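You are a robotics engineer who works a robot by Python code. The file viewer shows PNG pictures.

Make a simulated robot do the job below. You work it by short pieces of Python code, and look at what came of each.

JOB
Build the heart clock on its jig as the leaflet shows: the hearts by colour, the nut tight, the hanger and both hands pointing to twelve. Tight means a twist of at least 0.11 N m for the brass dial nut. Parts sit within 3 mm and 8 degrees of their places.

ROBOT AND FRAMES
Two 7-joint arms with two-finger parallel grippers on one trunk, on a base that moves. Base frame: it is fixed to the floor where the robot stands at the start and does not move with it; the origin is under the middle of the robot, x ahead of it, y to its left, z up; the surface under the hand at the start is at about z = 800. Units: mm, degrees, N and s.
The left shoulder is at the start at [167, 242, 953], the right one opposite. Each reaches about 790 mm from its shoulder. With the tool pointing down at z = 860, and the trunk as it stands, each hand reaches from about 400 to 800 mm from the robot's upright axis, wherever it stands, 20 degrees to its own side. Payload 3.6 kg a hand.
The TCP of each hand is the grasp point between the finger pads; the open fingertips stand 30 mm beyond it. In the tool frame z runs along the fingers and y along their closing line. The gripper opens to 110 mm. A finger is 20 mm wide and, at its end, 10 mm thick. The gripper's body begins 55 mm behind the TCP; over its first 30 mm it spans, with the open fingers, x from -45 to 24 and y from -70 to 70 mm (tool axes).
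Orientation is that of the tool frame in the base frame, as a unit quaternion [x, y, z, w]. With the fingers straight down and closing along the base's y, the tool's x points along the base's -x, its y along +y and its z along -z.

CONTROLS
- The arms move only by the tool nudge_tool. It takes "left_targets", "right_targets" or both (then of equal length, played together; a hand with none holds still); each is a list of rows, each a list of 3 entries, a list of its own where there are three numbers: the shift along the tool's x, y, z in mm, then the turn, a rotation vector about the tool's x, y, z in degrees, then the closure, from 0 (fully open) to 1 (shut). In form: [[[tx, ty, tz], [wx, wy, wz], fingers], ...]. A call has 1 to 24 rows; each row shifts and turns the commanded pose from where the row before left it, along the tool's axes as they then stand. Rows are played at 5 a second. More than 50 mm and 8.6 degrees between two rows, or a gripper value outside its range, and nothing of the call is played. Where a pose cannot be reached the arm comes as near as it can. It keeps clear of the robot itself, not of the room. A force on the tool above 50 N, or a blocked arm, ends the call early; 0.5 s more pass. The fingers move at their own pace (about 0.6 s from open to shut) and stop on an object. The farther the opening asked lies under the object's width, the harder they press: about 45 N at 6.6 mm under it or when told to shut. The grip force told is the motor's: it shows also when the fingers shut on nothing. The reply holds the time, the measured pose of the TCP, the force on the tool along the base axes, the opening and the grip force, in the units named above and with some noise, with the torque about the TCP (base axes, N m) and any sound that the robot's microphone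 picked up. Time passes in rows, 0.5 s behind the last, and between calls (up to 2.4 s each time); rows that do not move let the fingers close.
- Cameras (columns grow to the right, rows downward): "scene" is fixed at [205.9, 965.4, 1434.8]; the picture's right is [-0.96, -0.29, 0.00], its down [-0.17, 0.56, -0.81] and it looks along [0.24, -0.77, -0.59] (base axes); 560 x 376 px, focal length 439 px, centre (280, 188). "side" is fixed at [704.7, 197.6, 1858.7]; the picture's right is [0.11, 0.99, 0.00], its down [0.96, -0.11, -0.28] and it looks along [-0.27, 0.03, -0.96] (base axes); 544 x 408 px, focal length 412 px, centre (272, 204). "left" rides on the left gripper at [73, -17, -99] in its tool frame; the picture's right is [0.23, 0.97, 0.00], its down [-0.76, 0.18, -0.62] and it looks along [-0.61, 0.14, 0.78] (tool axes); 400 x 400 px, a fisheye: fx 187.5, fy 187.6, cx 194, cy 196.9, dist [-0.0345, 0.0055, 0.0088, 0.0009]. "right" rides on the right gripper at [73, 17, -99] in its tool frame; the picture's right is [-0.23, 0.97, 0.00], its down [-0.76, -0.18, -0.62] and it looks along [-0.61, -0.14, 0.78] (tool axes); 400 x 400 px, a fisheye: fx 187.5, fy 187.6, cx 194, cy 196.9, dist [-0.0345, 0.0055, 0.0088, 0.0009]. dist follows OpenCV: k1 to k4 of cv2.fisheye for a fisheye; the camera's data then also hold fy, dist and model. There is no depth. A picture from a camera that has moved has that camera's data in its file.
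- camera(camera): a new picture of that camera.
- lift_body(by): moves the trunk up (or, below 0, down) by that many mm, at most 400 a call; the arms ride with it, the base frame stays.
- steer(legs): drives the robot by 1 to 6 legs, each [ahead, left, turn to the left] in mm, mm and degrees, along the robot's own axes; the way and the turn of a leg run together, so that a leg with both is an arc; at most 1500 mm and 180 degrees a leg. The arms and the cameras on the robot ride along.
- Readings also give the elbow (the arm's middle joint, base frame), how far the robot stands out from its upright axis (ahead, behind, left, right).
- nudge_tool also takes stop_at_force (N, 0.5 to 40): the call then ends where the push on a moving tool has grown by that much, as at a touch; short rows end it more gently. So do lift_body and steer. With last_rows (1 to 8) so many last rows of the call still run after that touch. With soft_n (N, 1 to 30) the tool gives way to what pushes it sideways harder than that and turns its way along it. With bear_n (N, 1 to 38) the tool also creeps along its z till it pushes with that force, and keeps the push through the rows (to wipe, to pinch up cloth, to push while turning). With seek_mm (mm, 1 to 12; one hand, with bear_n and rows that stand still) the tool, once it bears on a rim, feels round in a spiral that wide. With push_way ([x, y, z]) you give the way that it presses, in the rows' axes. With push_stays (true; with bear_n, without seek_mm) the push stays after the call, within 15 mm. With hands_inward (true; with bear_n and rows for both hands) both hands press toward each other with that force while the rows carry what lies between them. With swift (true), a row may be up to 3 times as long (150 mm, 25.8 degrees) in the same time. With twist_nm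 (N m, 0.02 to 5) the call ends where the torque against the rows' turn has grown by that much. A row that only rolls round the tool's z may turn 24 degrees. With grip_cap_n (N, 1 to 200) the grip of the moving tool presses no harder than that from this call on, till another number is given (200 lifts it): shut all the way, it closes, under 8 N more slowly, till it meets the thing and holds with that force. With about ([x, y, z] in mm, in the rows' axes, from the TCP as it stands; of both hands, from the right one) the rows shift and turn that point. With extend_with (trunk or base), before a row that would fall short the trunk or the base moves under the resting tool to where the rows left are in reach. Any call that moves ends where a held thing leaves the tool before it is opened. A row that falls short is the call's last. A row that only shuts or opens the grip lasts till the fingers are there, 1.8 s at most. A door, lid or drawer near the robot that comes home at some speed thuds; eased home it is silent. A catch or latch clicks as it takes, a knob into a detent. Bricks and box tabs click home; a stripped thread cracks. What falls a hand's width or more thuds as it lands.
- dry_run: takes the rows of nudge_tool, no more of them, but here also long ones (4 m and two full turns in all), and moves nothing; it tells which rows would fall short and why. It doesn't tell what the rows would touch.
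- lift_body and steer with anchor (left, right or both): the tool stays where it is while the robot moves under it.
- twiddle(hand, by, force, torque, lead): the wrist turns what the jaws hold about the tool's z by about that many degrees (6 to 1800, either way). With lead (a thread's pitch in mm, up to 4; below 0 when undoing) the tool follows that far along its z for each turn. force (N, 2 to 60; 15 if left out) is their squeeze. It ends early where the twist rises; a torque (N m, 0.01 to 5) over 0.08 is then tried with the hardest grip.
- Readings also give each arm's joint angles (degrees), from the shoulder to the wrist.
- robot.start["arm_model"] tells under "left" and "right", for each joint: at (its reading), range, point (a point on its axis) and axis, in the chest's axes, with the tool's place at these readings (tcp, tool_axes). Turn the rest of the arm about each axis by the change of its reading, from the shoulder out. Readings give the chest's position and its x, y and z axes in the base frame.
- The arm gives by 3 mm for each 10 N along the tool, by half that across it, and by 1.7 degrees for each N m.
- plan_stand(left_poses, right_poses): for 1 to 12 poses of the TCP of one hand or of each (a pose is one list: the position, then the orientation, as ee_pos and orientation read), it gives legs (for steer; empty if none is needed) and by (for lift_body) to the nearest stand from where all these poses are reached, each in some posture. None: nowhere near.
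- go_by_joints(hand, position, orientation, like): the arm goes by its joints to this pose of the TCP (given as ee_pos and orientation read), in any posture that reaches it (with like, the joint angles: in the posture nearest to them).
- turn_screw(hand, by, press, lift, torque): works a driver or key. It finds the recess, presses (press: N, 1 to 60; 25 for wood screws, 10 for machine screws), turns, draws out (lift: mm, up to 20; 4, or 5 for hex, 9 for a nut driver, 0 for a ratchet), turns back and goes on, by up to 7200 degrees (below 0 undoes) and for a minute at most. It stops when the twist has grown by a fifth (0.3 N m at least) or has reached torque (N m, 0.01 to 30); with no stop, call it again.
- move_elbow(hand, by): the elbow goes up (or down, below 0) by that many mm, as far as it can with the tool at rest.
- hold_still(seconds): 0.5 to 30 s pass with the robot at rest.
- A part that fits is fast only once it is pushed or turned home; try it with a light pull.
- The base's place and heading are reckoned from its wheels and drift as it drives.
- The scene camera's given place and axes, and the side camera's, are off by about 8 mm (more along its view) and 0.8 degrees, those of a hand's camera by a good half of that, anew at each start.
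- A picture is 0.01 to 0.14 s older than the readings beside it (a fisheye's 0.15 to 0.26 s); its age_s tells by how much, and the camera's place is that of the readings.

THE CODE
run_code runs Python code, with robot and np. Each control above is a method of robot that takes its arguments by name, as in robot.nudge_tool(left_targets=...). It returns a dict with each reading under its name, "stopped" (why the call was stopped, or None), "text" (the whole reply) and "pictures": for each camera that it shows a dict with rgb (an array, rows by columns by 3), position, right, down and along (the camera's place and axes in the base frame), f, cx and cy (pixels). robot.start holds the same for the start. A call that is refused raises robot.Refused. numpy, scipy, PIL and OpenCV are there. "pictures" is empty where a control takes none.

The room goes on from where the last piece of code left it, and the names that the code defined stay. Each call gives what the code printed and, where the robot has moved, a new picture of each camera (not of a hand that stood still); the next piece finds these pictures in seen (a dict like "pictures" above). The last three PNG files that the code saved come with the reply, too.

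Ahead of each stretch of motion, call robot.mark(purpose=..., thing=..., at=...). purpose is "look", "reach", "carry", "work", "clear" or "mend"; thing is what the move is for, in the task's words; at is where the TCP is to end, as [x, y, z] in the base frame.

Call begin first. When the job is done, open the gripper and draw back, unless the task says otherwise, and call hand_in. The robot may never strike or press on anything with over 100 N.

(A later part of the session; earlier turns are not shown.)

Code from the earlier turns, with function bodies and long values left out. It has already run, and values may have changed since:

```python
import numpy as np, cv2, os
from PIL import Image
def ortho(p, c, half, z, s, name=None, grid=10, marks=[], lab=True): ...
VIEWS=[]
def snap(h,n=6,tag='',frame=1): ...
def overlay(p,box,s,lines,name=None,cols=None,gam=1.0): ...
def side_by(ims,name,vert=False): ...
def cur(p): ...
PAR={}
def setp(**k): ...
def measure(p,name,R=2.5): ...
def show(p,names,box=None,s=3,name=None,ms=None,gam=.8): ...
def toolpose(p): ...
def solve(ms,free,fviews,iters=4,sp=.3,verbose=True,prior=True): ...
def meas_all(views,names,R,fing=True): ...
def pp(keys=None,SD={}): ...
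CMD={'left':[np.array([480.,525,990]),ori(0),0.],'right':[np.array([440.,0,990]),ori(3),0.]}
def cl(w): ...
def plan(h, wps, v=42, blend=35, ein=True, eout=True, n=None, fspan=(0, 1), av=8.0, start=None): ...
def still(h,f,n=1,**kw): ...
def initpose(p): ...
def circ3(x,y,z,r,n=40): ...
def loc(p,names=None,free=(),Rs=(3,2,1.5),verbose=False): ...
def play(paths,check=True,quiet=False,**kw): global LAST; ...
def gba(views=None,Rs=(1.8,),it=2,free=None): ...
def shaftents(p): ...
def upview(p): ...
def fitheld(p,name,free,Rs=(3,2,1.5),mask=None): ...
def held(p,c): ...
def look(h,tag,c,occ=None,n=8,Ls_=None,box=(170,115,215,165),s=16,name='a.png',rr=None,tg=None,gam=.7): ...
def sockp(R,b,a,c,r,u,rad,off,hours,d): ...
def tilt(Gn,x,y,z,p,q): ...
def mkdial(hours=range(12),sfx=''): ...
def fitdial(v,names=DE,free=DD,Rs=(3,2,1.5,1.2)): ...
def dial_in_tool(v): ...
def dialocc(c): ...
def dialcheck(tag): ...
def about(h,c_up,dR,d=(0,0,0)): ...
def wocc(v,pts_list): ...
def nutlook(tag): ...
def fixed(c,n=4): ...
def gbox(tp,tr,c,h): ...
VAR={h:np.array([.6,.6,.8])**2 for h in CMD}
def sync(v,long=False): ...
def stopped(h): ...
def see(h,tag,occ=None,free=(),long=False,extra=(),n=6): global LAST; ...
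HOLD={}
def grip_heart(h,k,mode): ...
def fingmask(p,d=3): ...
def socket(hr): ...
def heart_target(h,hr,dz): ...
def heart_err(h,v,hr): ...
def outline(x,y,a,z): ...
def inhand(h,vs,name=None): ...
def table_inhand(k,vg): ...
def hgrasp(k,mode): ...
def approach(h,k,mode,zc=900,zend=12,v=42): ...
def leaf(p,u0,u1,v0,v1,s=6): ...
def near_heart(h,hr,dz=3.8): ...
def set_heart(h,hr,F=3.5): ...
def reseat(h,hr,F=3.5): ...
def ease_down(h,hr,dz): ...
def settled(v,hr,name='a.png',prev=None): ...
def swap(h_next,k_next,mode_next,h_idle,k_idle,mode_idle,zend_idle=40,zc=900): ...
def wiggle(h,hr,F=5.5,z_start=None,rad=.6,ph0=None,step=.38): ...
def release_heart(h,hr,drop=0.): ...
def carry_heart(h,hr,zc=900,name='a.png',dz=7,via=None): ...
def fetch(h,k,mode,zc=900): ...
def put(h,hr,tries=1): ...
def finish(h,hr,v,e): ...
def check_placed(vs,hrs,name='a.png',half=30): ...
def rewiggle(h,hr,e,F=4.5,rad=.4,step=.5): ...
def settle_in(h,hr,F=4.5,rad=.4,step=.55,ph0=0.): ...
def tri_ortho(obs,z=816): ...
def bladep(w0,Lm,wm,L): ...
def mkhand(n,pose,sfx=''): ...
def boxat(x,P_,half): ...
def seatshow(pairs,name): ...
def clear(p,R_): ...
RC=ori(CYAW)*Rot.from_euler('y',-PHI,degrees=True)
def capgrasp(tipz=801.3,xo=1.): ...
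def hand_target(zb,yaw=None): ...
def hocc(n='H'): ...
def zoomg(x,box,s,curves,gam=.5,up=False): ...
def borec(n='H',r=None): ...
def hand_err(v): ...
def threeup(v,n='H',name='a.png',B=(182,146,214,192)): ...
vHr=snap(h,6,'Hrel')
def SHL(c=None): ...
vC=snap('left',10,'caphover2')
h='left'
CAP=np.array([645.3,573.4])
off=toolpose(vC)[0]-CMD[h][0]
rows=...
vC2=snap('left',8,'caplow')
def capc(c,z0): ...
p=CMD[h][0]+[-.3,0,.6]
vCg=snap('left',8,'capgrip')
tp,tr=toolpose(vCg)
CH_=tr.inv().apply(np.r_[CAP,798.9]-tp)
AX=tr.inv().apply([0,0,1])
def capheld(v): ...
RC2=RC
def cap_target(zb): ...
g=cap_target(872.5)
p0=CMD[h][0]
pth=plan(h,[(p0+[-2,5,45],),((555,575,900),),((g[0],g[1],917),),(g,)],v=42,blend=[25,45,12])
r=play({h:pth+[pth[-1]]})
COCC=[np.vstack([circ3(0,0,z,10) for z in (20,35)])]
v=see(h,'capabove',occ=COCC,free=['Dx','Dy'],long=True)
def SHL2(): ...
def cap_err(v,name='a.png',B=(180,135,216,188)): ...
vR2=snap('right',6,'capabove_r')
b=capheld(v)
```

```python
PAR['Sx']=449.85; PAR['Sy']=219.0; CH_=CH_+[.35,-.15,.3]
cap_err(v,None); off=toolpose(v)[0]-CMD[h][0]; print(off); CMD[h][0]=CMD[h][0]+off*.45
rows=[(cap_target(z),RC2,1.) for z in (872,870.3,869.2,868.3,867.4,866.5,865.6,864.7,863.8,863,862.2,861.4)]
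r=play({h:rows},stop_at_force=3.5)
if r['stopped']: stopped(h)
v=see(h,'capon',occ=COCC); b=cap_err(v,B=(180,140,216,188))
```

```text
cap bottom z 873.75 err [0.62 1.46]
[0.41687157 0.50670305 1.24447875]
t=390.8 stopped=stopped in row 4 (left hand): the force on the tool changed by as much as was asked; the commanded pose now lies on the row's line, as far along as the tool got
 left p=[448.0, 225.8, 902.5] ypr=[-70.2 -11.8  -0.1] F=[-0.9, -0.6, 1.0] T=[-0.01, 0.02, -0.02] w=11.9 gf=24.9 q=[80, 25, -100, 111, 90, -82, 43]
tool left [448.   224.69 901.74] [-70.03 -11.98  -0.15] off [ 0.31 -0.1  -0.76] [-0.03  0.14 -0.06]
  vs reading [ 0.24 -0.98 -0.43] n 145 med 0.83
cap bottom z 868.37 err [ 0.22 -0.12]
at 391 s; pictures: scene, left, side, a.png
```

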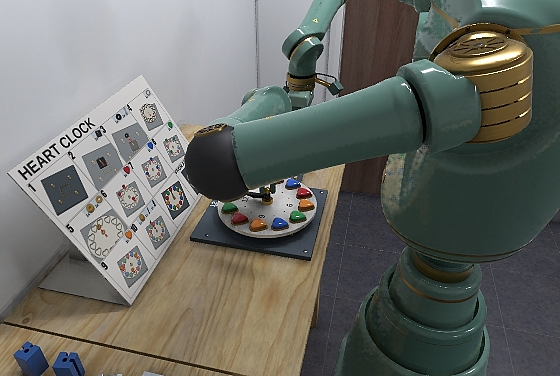

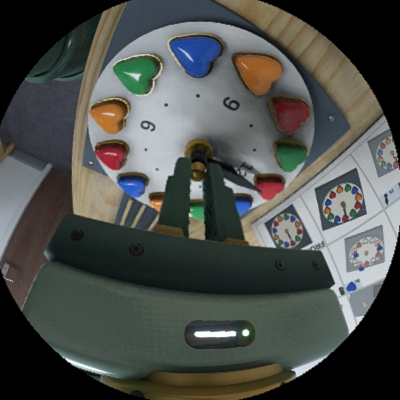

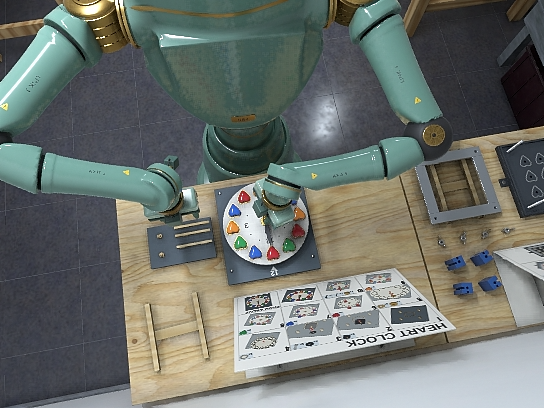

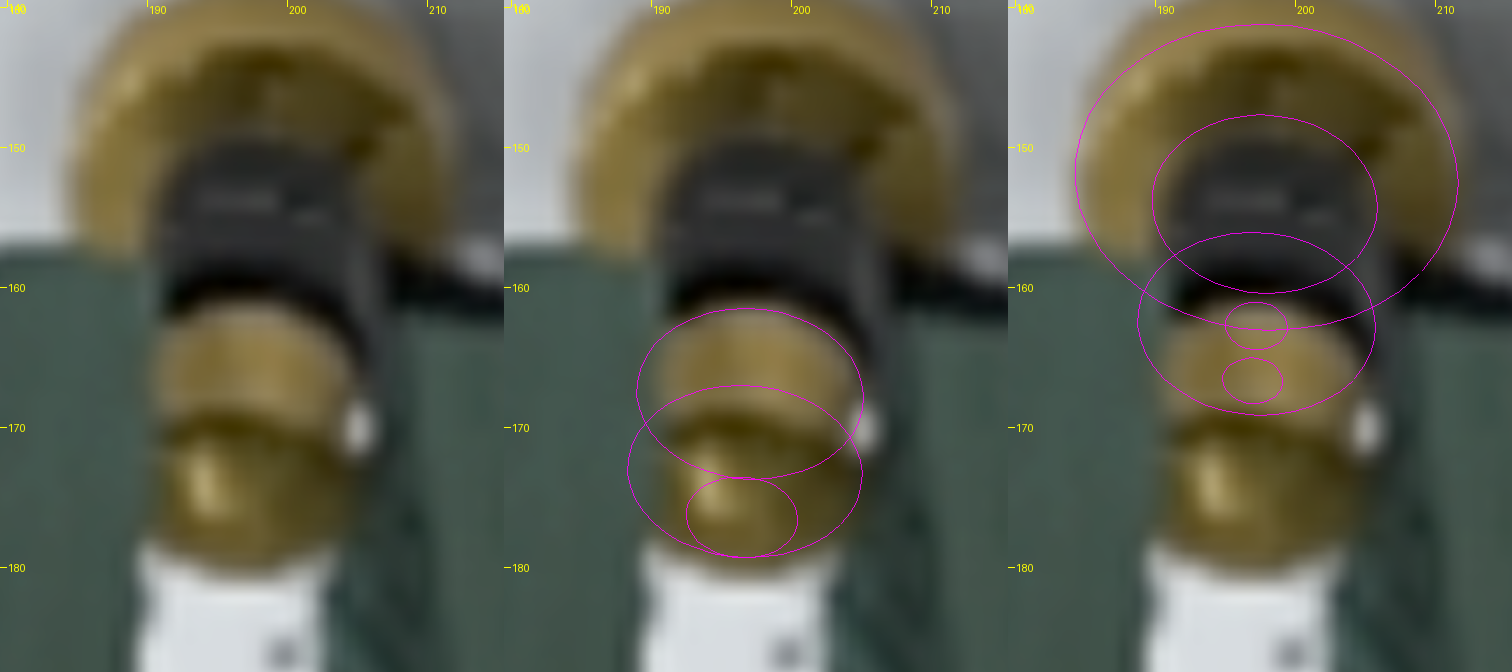

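```python
vR3=snap('right',10,'capon_r'); loc(vR3); vR3['off']=True
side_by([zoomg(vR3,boxat(vR3,(450,220,866),15),18,[],.7),zoomg(vR3,boxat(vR3,(450,220,866),15),18,capc(b,b[2])+SHL2(),.7)],'b.png')
# fit nut centre in this view and in earlier ones for the same camera, to cancel edge bias
for x in [v,VIEWS[-4],[y for y in VIEWS if y['tag']=='o3rel'][-1]]:
    if x['cam']!='left': continue
    S0=(PAR['Sx'],PAR['Sy']); setp(Sx=(450,2),Sy=(219.3,2),Nr=(12.1,.5))
    for R in (3,2,1.5):
        ms=meas_all([x],['NUT'],R,False); SD=solve(ms,['Sx','Sy','Nr'],[],3,verbose=False)
    print(x['tag'],len(ms[0]['uv'])); pp(['Sx','Sy','Nr'],SD); PAR['Sx'],PAR['Sy']=S0
```

```text
tool right [430.74  18.82 934.34] [ 4.23 -0.19  0.09] off [ 0.66 -1.06 -0.55] [ 0.03 -0.1  -0.03]
  vs reading [0.69 0.6  0.9 ] n 155 med 1.11
capon 17
Sx=450.88±0.29, Sy=217.76±0.39, Nr=11.75±0.30
capabove 19
Sx=450.87±0.23, Sy=217.80±0.37, Nr=11.76±0.25
o3rel 35
Sx=449.97±0.20, Sy=219.03±0.18, Nr=11.78±0.13
at 391 s; pictures: b.png
```

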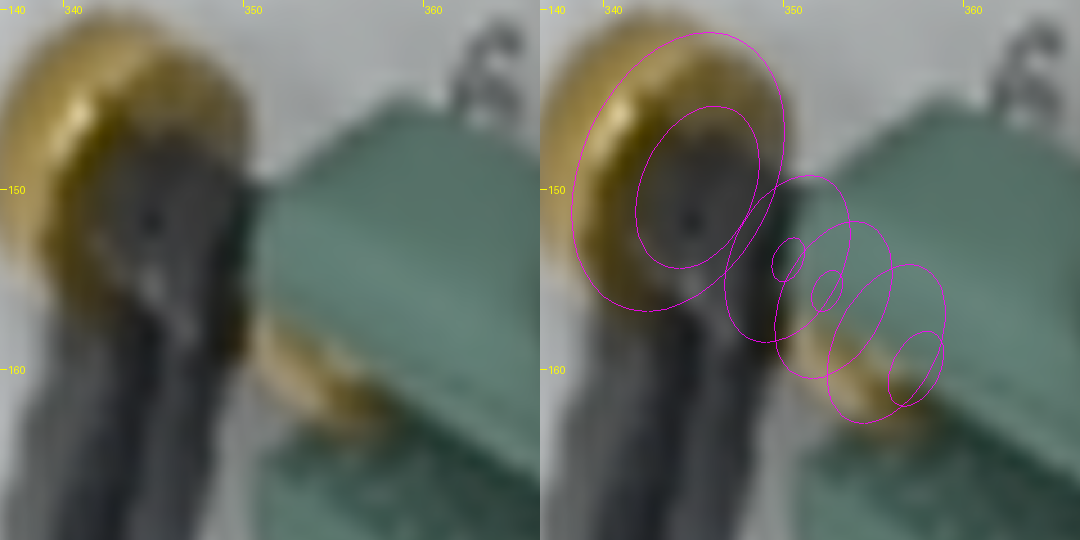

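```python
PAR['Sx']=450.3; PAR['Sy']=218.1
cap_err(v,None); print(CMD[h][0],cap_target(868.4))
rows=[(cap_target(z),RC2,1.) for z in (869,868.6,868,867.2,866.4,865.5,864.6,863.7,862.8,862)]
r=play({h:rows},stop_at_force=4,grip_cap_n=40)
if r['stopped']: stopped(h)
v=see(h,'capon2',occ=COCC); b=cap_err(v,B=(180,140,216,188))
```

```text
cap bottom z 868.37 err [-0.23  0.78]
[447.8993135  224.72139893 901.83793149] [448.13916577 223.89065303 901.76748827]
t=392.6 stopped=stopped in row 6 (left hand): the force on the tool changed by as much as was asked; the commanded pose now lies on the row's line, as far along as the tool got
 left p=[446.4, 223.4, 901.4] ypr=[-70.2 -11.8  -0.1] F=[0.5, 0.4, 0.8] T=[0.03, 0.04, -0.03] w=12.0 gf=44.7 q=[80, 25, -100, 111, 90, -82, 43]
tool left [446.98 222.81 901.73] [-70.05 -11.93  -0.11] off [-1.16 -1.08  0.33] [ 0.03  0.12 -0.07]
  vs reading [ 0.36 -0.39 -0.06] n 144 med 0.78
cap bottom z 868.36 err [-1.24 -1.07]
at 393 s; pictures: scene, side, a.png
```

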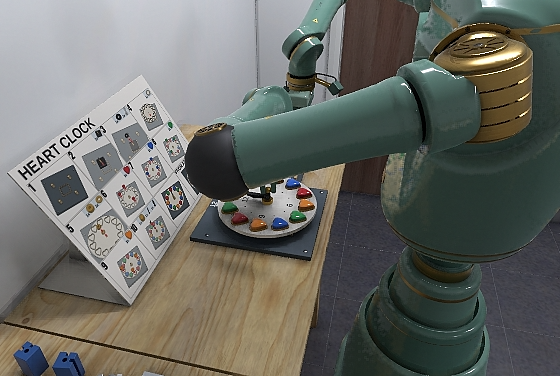

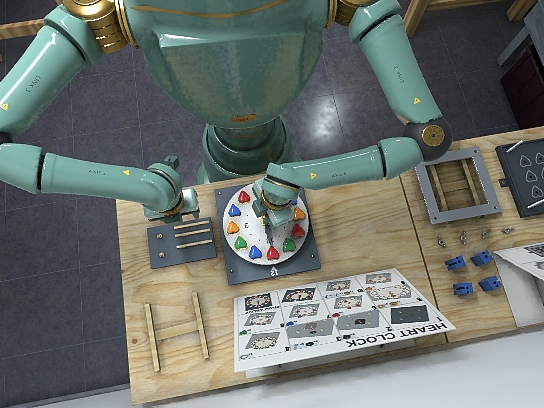

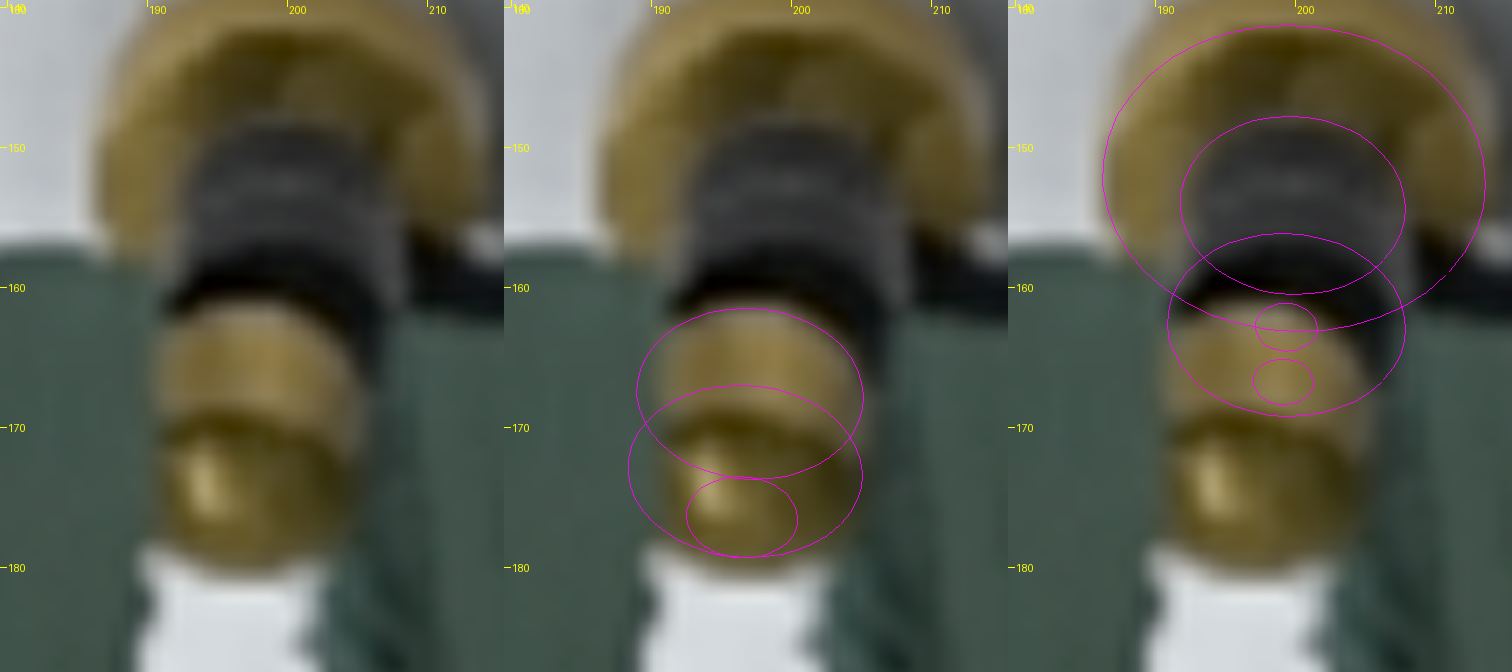

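```python
robot.mark(purpose='work',thing='brass cap',at=list(cap_target(862.6)))
r=play({h:[(cap_target(868.8),RC2,1.),(cap_target(868.6),RC2,1.)]},check=False)
v=see(h,'capon3',occ=COCC); b=cap_err(v,None)
pw=CMD[h][1].inv().apply([0,0,-1]); print(pw)
assert np.linalg.norm(b[:2]-[PAR['Sx'],PAR['Sy']])<1.5
r=still(h,1.,n=2,bear_n=12,seek_mm=2,push_way=[float(x) for x in pw])
print([l for l in r['text'].split('\n') if 'went' in l or 'heard' in l or 'stopped' in l])
v=snap(h,6,'cappress'); v['occ']=COCC; loc(v); v['off']=True; b=cap_err(v,B=(180,140,216,188))
```

```text
t=393.3 stopped=None
 left p=[447.9, 224.4, 900.8] ypr=[-70.1 -11.9  -0.1] F=[-0.7, 0.4, -0.4] T=[0.0, 0.0, 0.0] w=12.0 gf=44.9 q=[80, 25, -100, 111, 90, -82, 43]
tool left [447.46 223.78 901.95] [-69.98 -11.9   -0.17] off [-0.67 -0.11 -0.02] [ 0.04  0.19 -0.02]
  vs reading [-0.63 -0.87  1.1 ] n 144 med 0.95
cap bottom z 868.57 err [-0.79 -0.09]
[2.07474091e-01 7.40657667e-04 9.78240233e-01]
t=400.5 stopped=stopped in row 2 (left hand): it sank and bears again, or is held from two sides; the commanded pose is now the measured one
 left p=[447.4, 224.1, 895.4] ypr=[-71.1 -12.2  -0.1] F=[0.7, -3.2, -0.1] T=[-0.02, 0.02, -0.02] w=12.0 gf=45.5 q=[80, 25, -100, 111, 89, -81, 41]
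   ['the left tool went since the first touch: [0.0, 0.3, -1.0]', 'heard: snap']
['the left tool went since the first touch: [0.0, 0.3, -1.0]', 'heard: snap', 'stopped in row 2 (left hand): it sank and bears again, or is held from two sides; the commanded pose is now the measured one']
tool left [448.39 223.96 896.37] [-71.05 -12.21  -0.14] off [ 0.52  0.12 -5.59] [-0.25  0.01 -1.07]
  vs reading [ 0.28 -0.47  0.71] n 136 med 0.92
cap bottom z 863.02 err [ 0.11 -0.11]
at 401 s; pictures: scene, left, side, a.png
```

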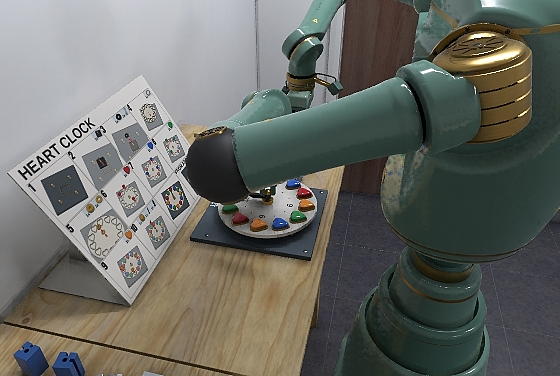

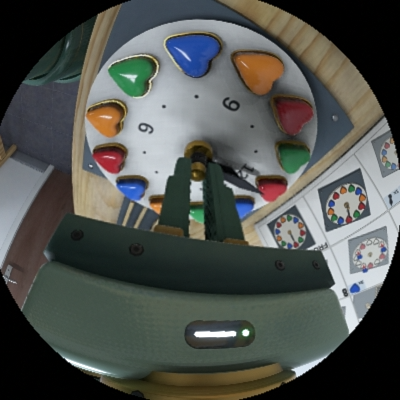

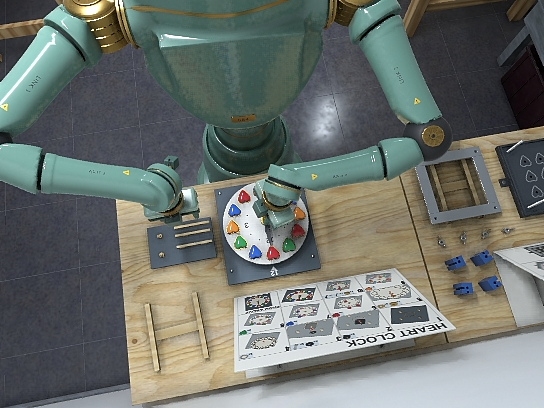

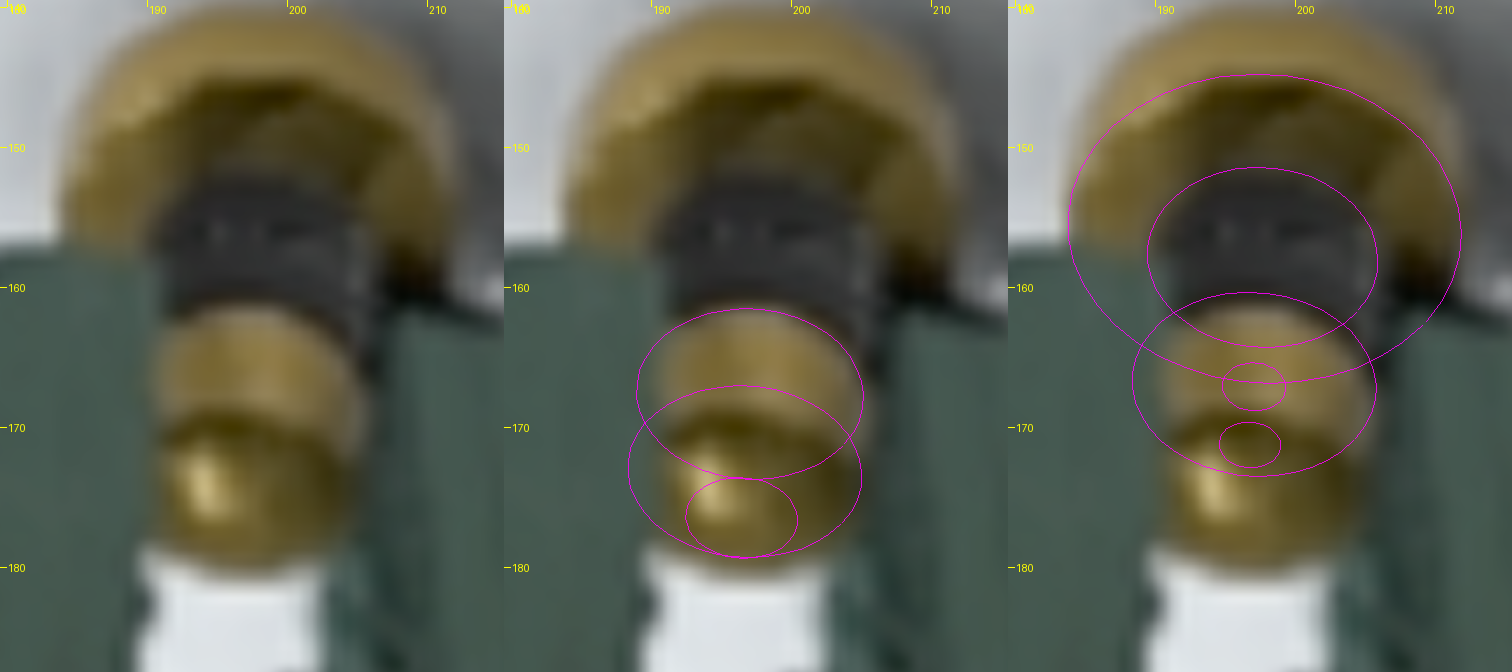

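```python
CMD[h][0]=toolpose(v)[0].copy(); CMD[h][1]=toolpose(v)[1]; R_=CMD[h][1]
p=CMD[h][0]+[0,-.35,0]
robot.mark(purpose='work',thing='brass cap',at=list(p+[0,0,1]))
r=play({h:[(p+[0,0,.5],R_,1.)]+[(p+[0,0,1.0],R_,1.)]*4},check=False)
print([l for l in r['text'].split('\n') if 'left_mean' in l or 'heard' in l])
v2=snap(h,6,'cappull'); v2['occ']=COCC; loc(v2); v2['off']=True; cap_err(v2,None)
side_by([zoomg(v,(180,140,216,188),14,[],.6),zoomg(v2,(180,140,216,188),14,[],.6)],'a.png')
```

```text
t=401.6 stopped=None
 left p=[447.2, 223.8, 895.6] ypr=[-71.1 -12.   -0. ] F=[0.6, 1.0, -4.4] T=[0.03, 0.03, 0.0] w=12.0 gf=45.3 q=[80, 25, -100, 111, 89, -81, 41]
['left_mean force: [0.94, 0.33, -4.12]']
tool left [448.11 223.87 896.62] [-7.103e+01 -1.205e+01 -3.000e-02] off [-0.28  0.26 -0.75] [ 0.18 -0.05  0.04]
  vs reading [ 1.01 -0.85  0.13] n 136 med 0.97
cap bottom z 863.26 err [-0.14 -0.09]
at 402 s; pictures: scene, side, a.png
```

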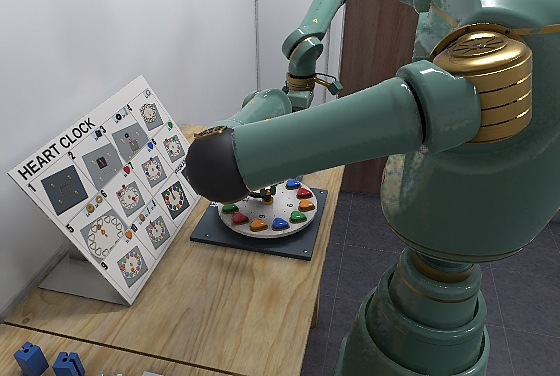

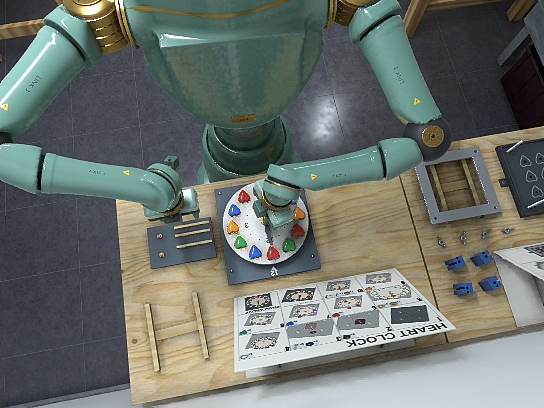

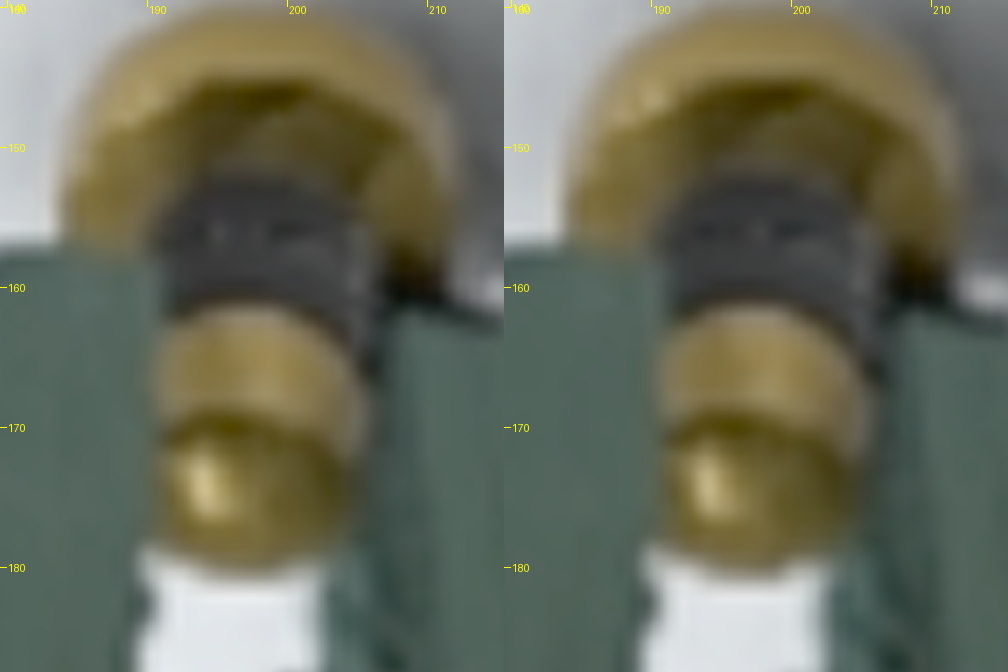

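```python
end=np.array([440,385,1000.])
robot.mark(purpose='clear',thing='brass cap',at=list(end))
q=p-[0,0,.1]
r=play({h:[(q,R_,1.),(q,R_,cl(13.5)),(q+[0,0,.3],R_,cl(22))]},check=False,quiet=True)
pth=plan(h,[((q[0],q[1],q[2]+12),R_,cl(24)),((q[0],q[1],935),R_,cl(36)),(end,R_,0.)],v=42,blend=[0,16])
r=play({h:pth+[pth[-1]]}); assert not r['stopped']
vF=see(h,'final',free=['Dx','Dy'],long=True)
vFr=snap('right',10,'final_r'); loc(vFr); vFr['off']=True
side_by([ortho(cur(vF),(450,219),125,846,3.4,None,grid=0),ortho(cur(vFr),(450,219),125,846,3.4,None,grid=0)],'a.png')
sd=fixed('side'); side_by([overlay(cur(sd),(205,165,330,295),7,[],gam=.8)],'b.png')
```

```text
t=404.6 stopped=None
 left p=[437.6, 386.6, 1001.4] ypr=[-71.1 -12.2  -0.1] F=[-0.2, 0.4, -0.4] T=[0.01, -0.01, -0.04] w=109.9 gf=0.0 q=[92, 58, -95, 129, 109, -87, 26]
tool left [ 438.86  385.7  1001.8 ] [-7.087e+01 -1.223e+01  2.000e-02] off [-1.14  0.7   1.8 ] [ 0.03 -0.15  0.21]
  vs reading [ 0.9  -0.44  0.24] n 167 med 0.61
Dx=450.58±0.34, Dy=219.26±0.46
tool right [430.75  18.9  934.29] [ 4.24 -0.18  0.07] off [ 0.67 -0.99 -0.6 ] [ 0.01 -0.09 -0.02]
  vs reading [0.61 0.48 0.81] n 163 med 1.05
at 405 s; pictures: scene, left, side, a.png, b.png
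```

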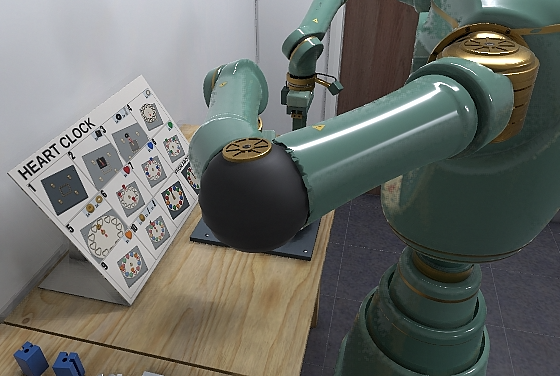

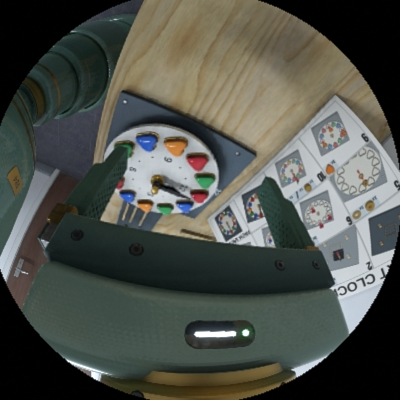

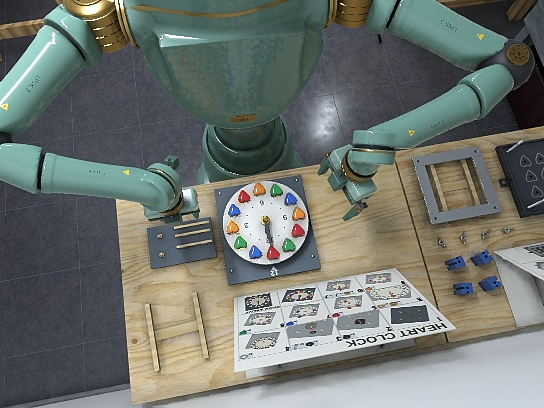

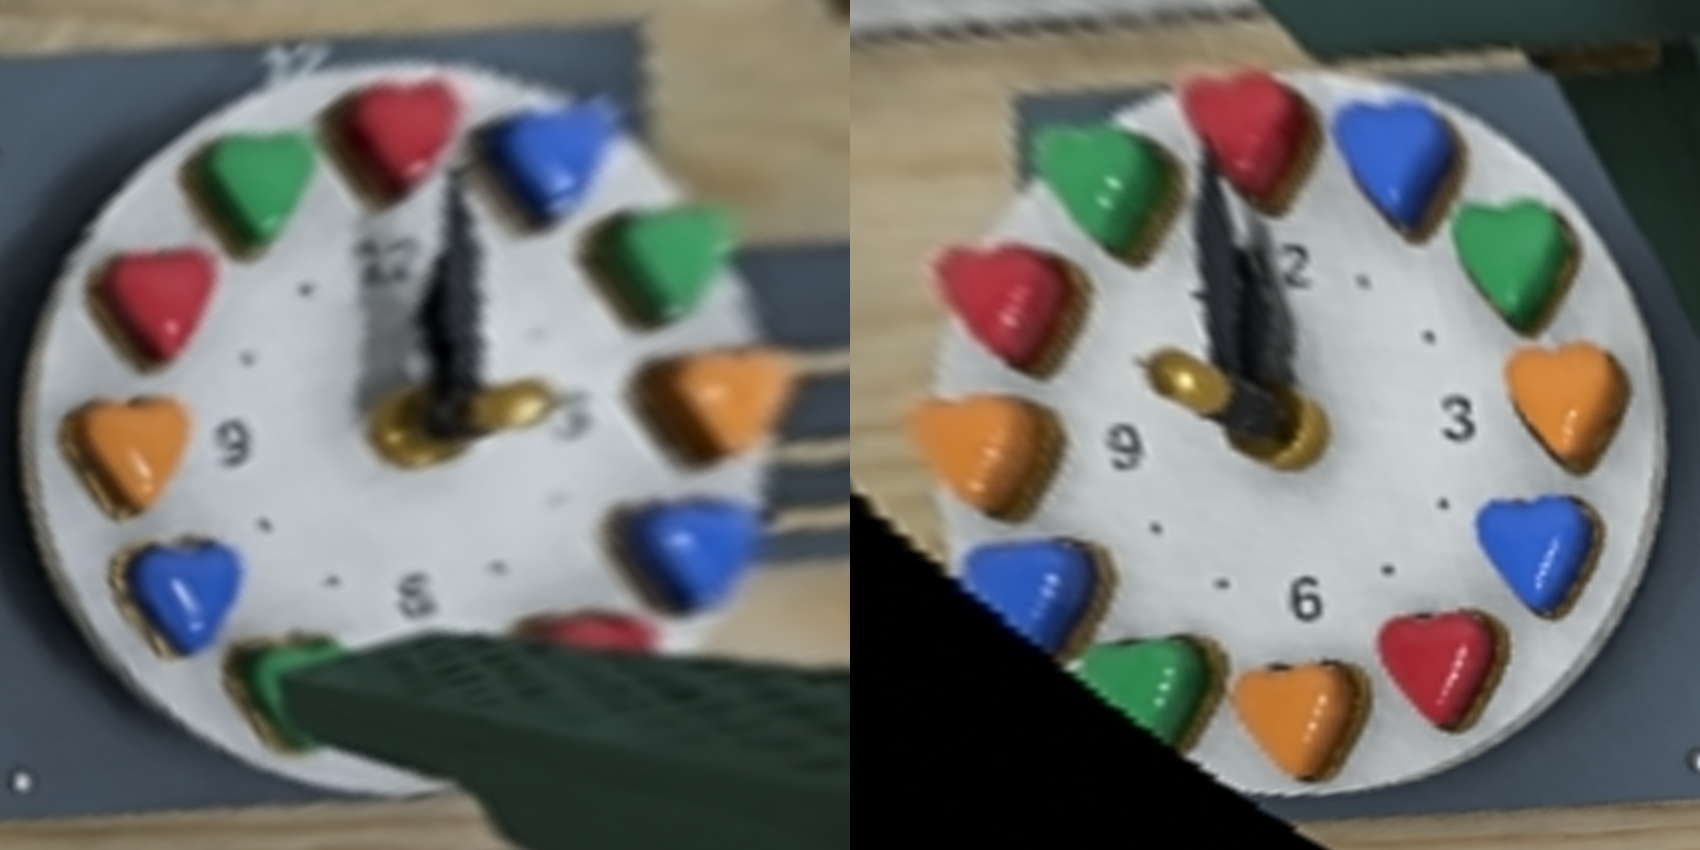

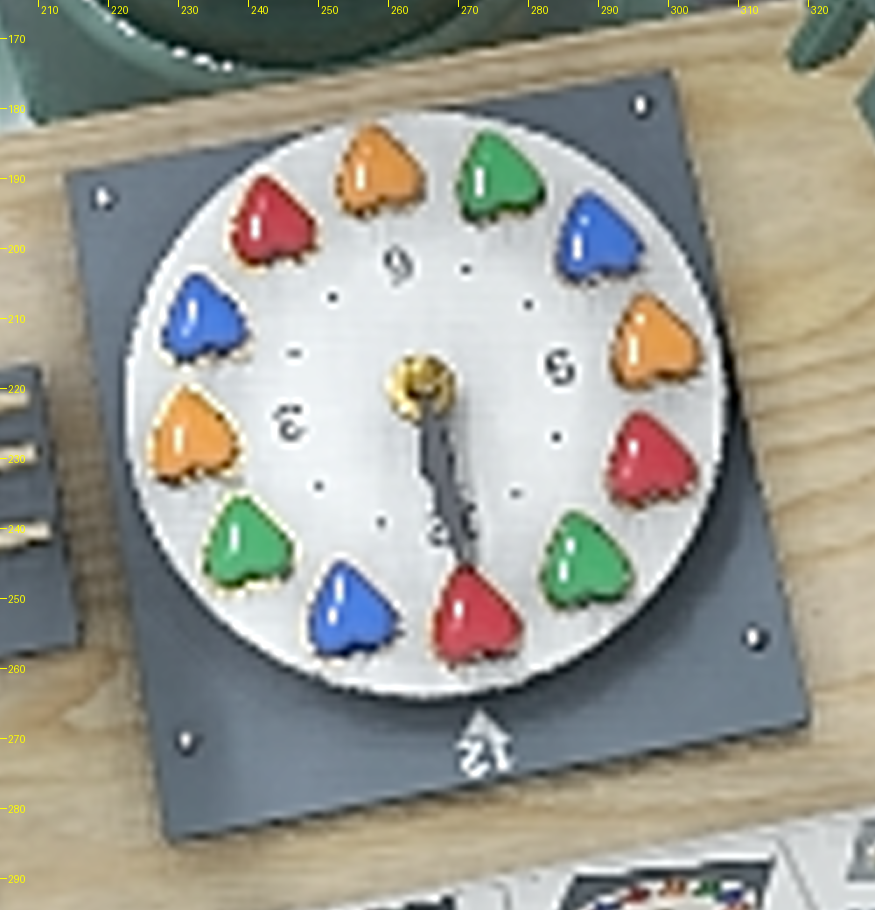

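```python
x=[y for y in VIEWS if y['tag']=='b3above'][-1]; x2=[y for y in VIEWS if y['tag']=='g3above'][-1]
a=overlay(cur(x),(288,118,368,198),9,[],gam=.8).rotate(110,resample=Image.BICUBIC); b_=overlay(cur(x2),(305,88,385,168),9,[],gam=.8).rotate(105,resample=Image.BICUBIC)
side_by([a,b_],'a.png')
setp(Lx=(450.4,1),Ly=(219.2,1),La=(4.3,5),Lz=(856.8,.4))
for R in (2.5,2,1.5):
    ms=meas_all([vF,vFr],['Mbladej'],R,False); SD=solve(ms,['Lx','Ly','La','Lz'],[],3,verbose=False)
pp(['Lx','Ly','La','Lz'],SD)
q_=dict(vHr); 
for R in (2,1.5):
    m=measure(dict(vHr,gm=fingmask(vHr)),'Hbladej',R); SD=solve([m],['Ja'],[],3,verbose=False)
pp(['Ja'],SD); print('dial',round(PAR['Da'],1),'jig 3.2')
side_by([show(vF,['Mbladej','Hbladej'],boxat(vF,(480,222,856),28),12,gam=.7),show(vFr,['Mbladej','Hbladej'],boxat(vFr,(480,222,856),28),12,gam=.7)],'b.png')
```

```text
Lx=449.88±0.89, Ly=219.31±0.55, La=4.48±0.74, Lz=857.52±0.20
Ja=3.62±0.26
dial 4.7 jig 3.2
at 405 s; pictures: a.png, b.png
```

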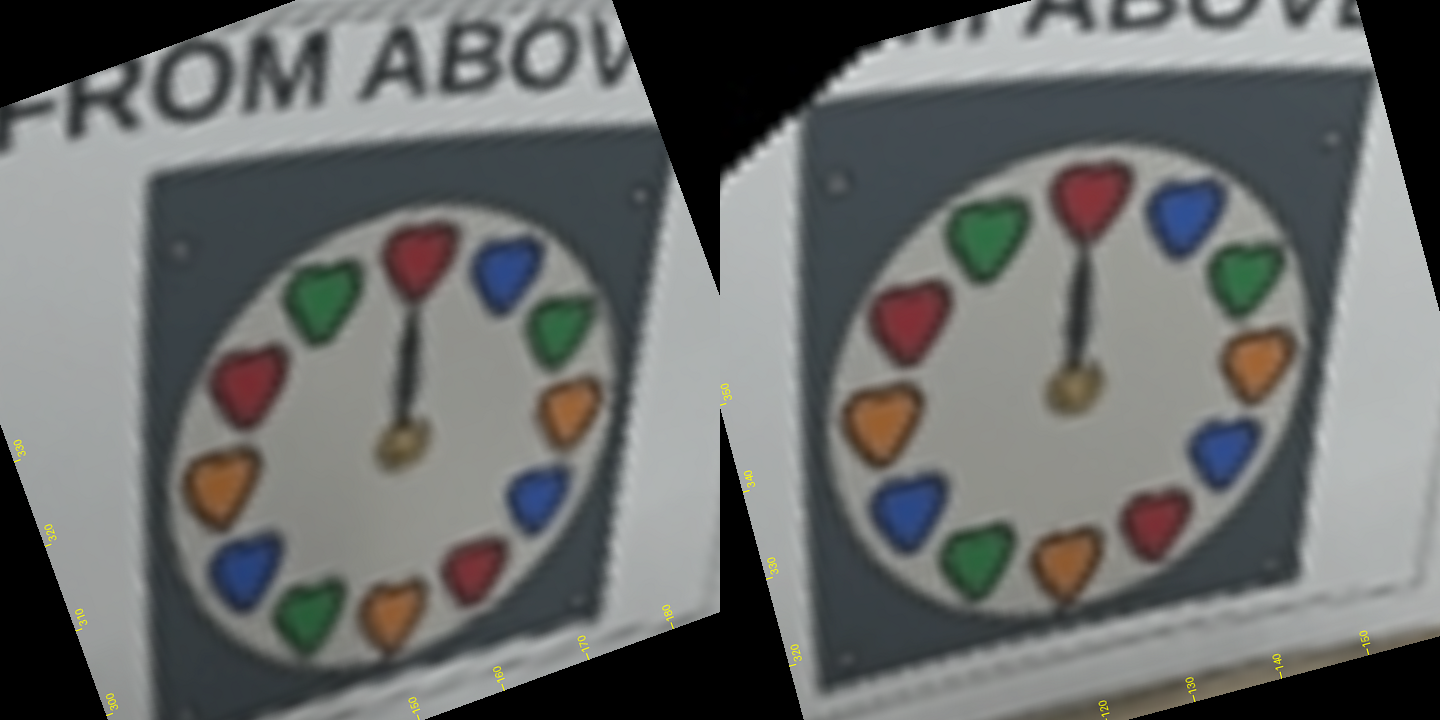

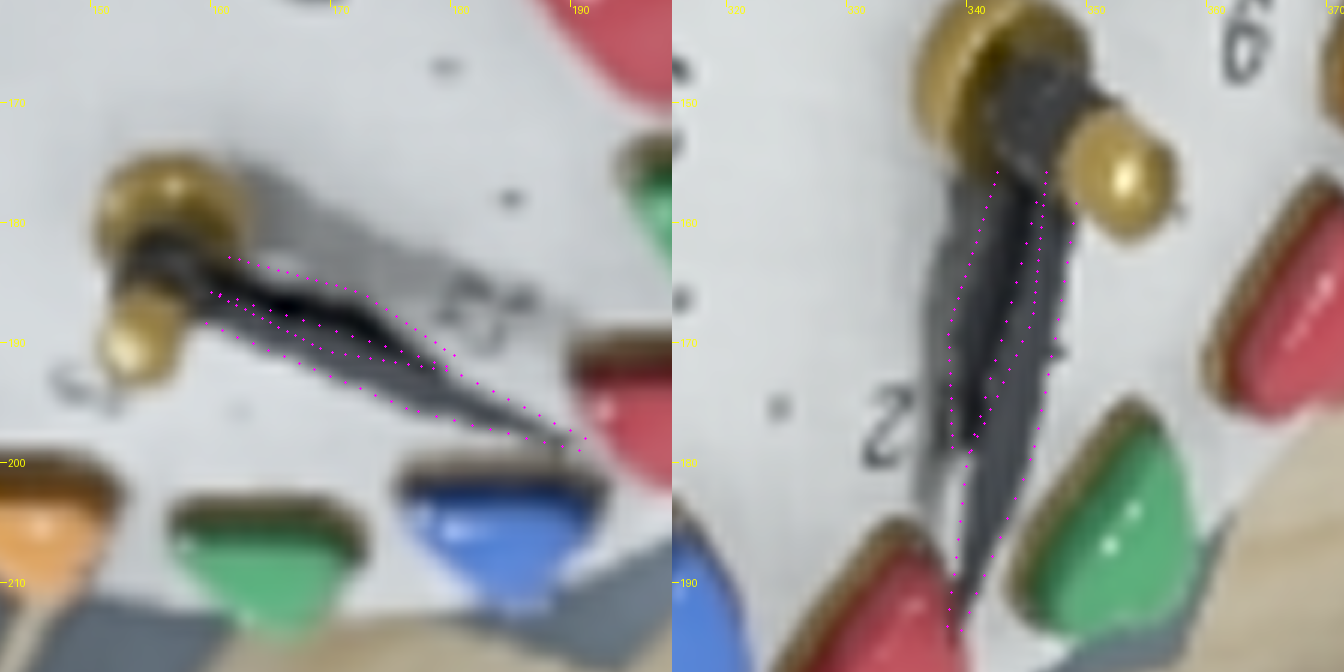

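Request:
hand_in()

```text
Handed in.
```

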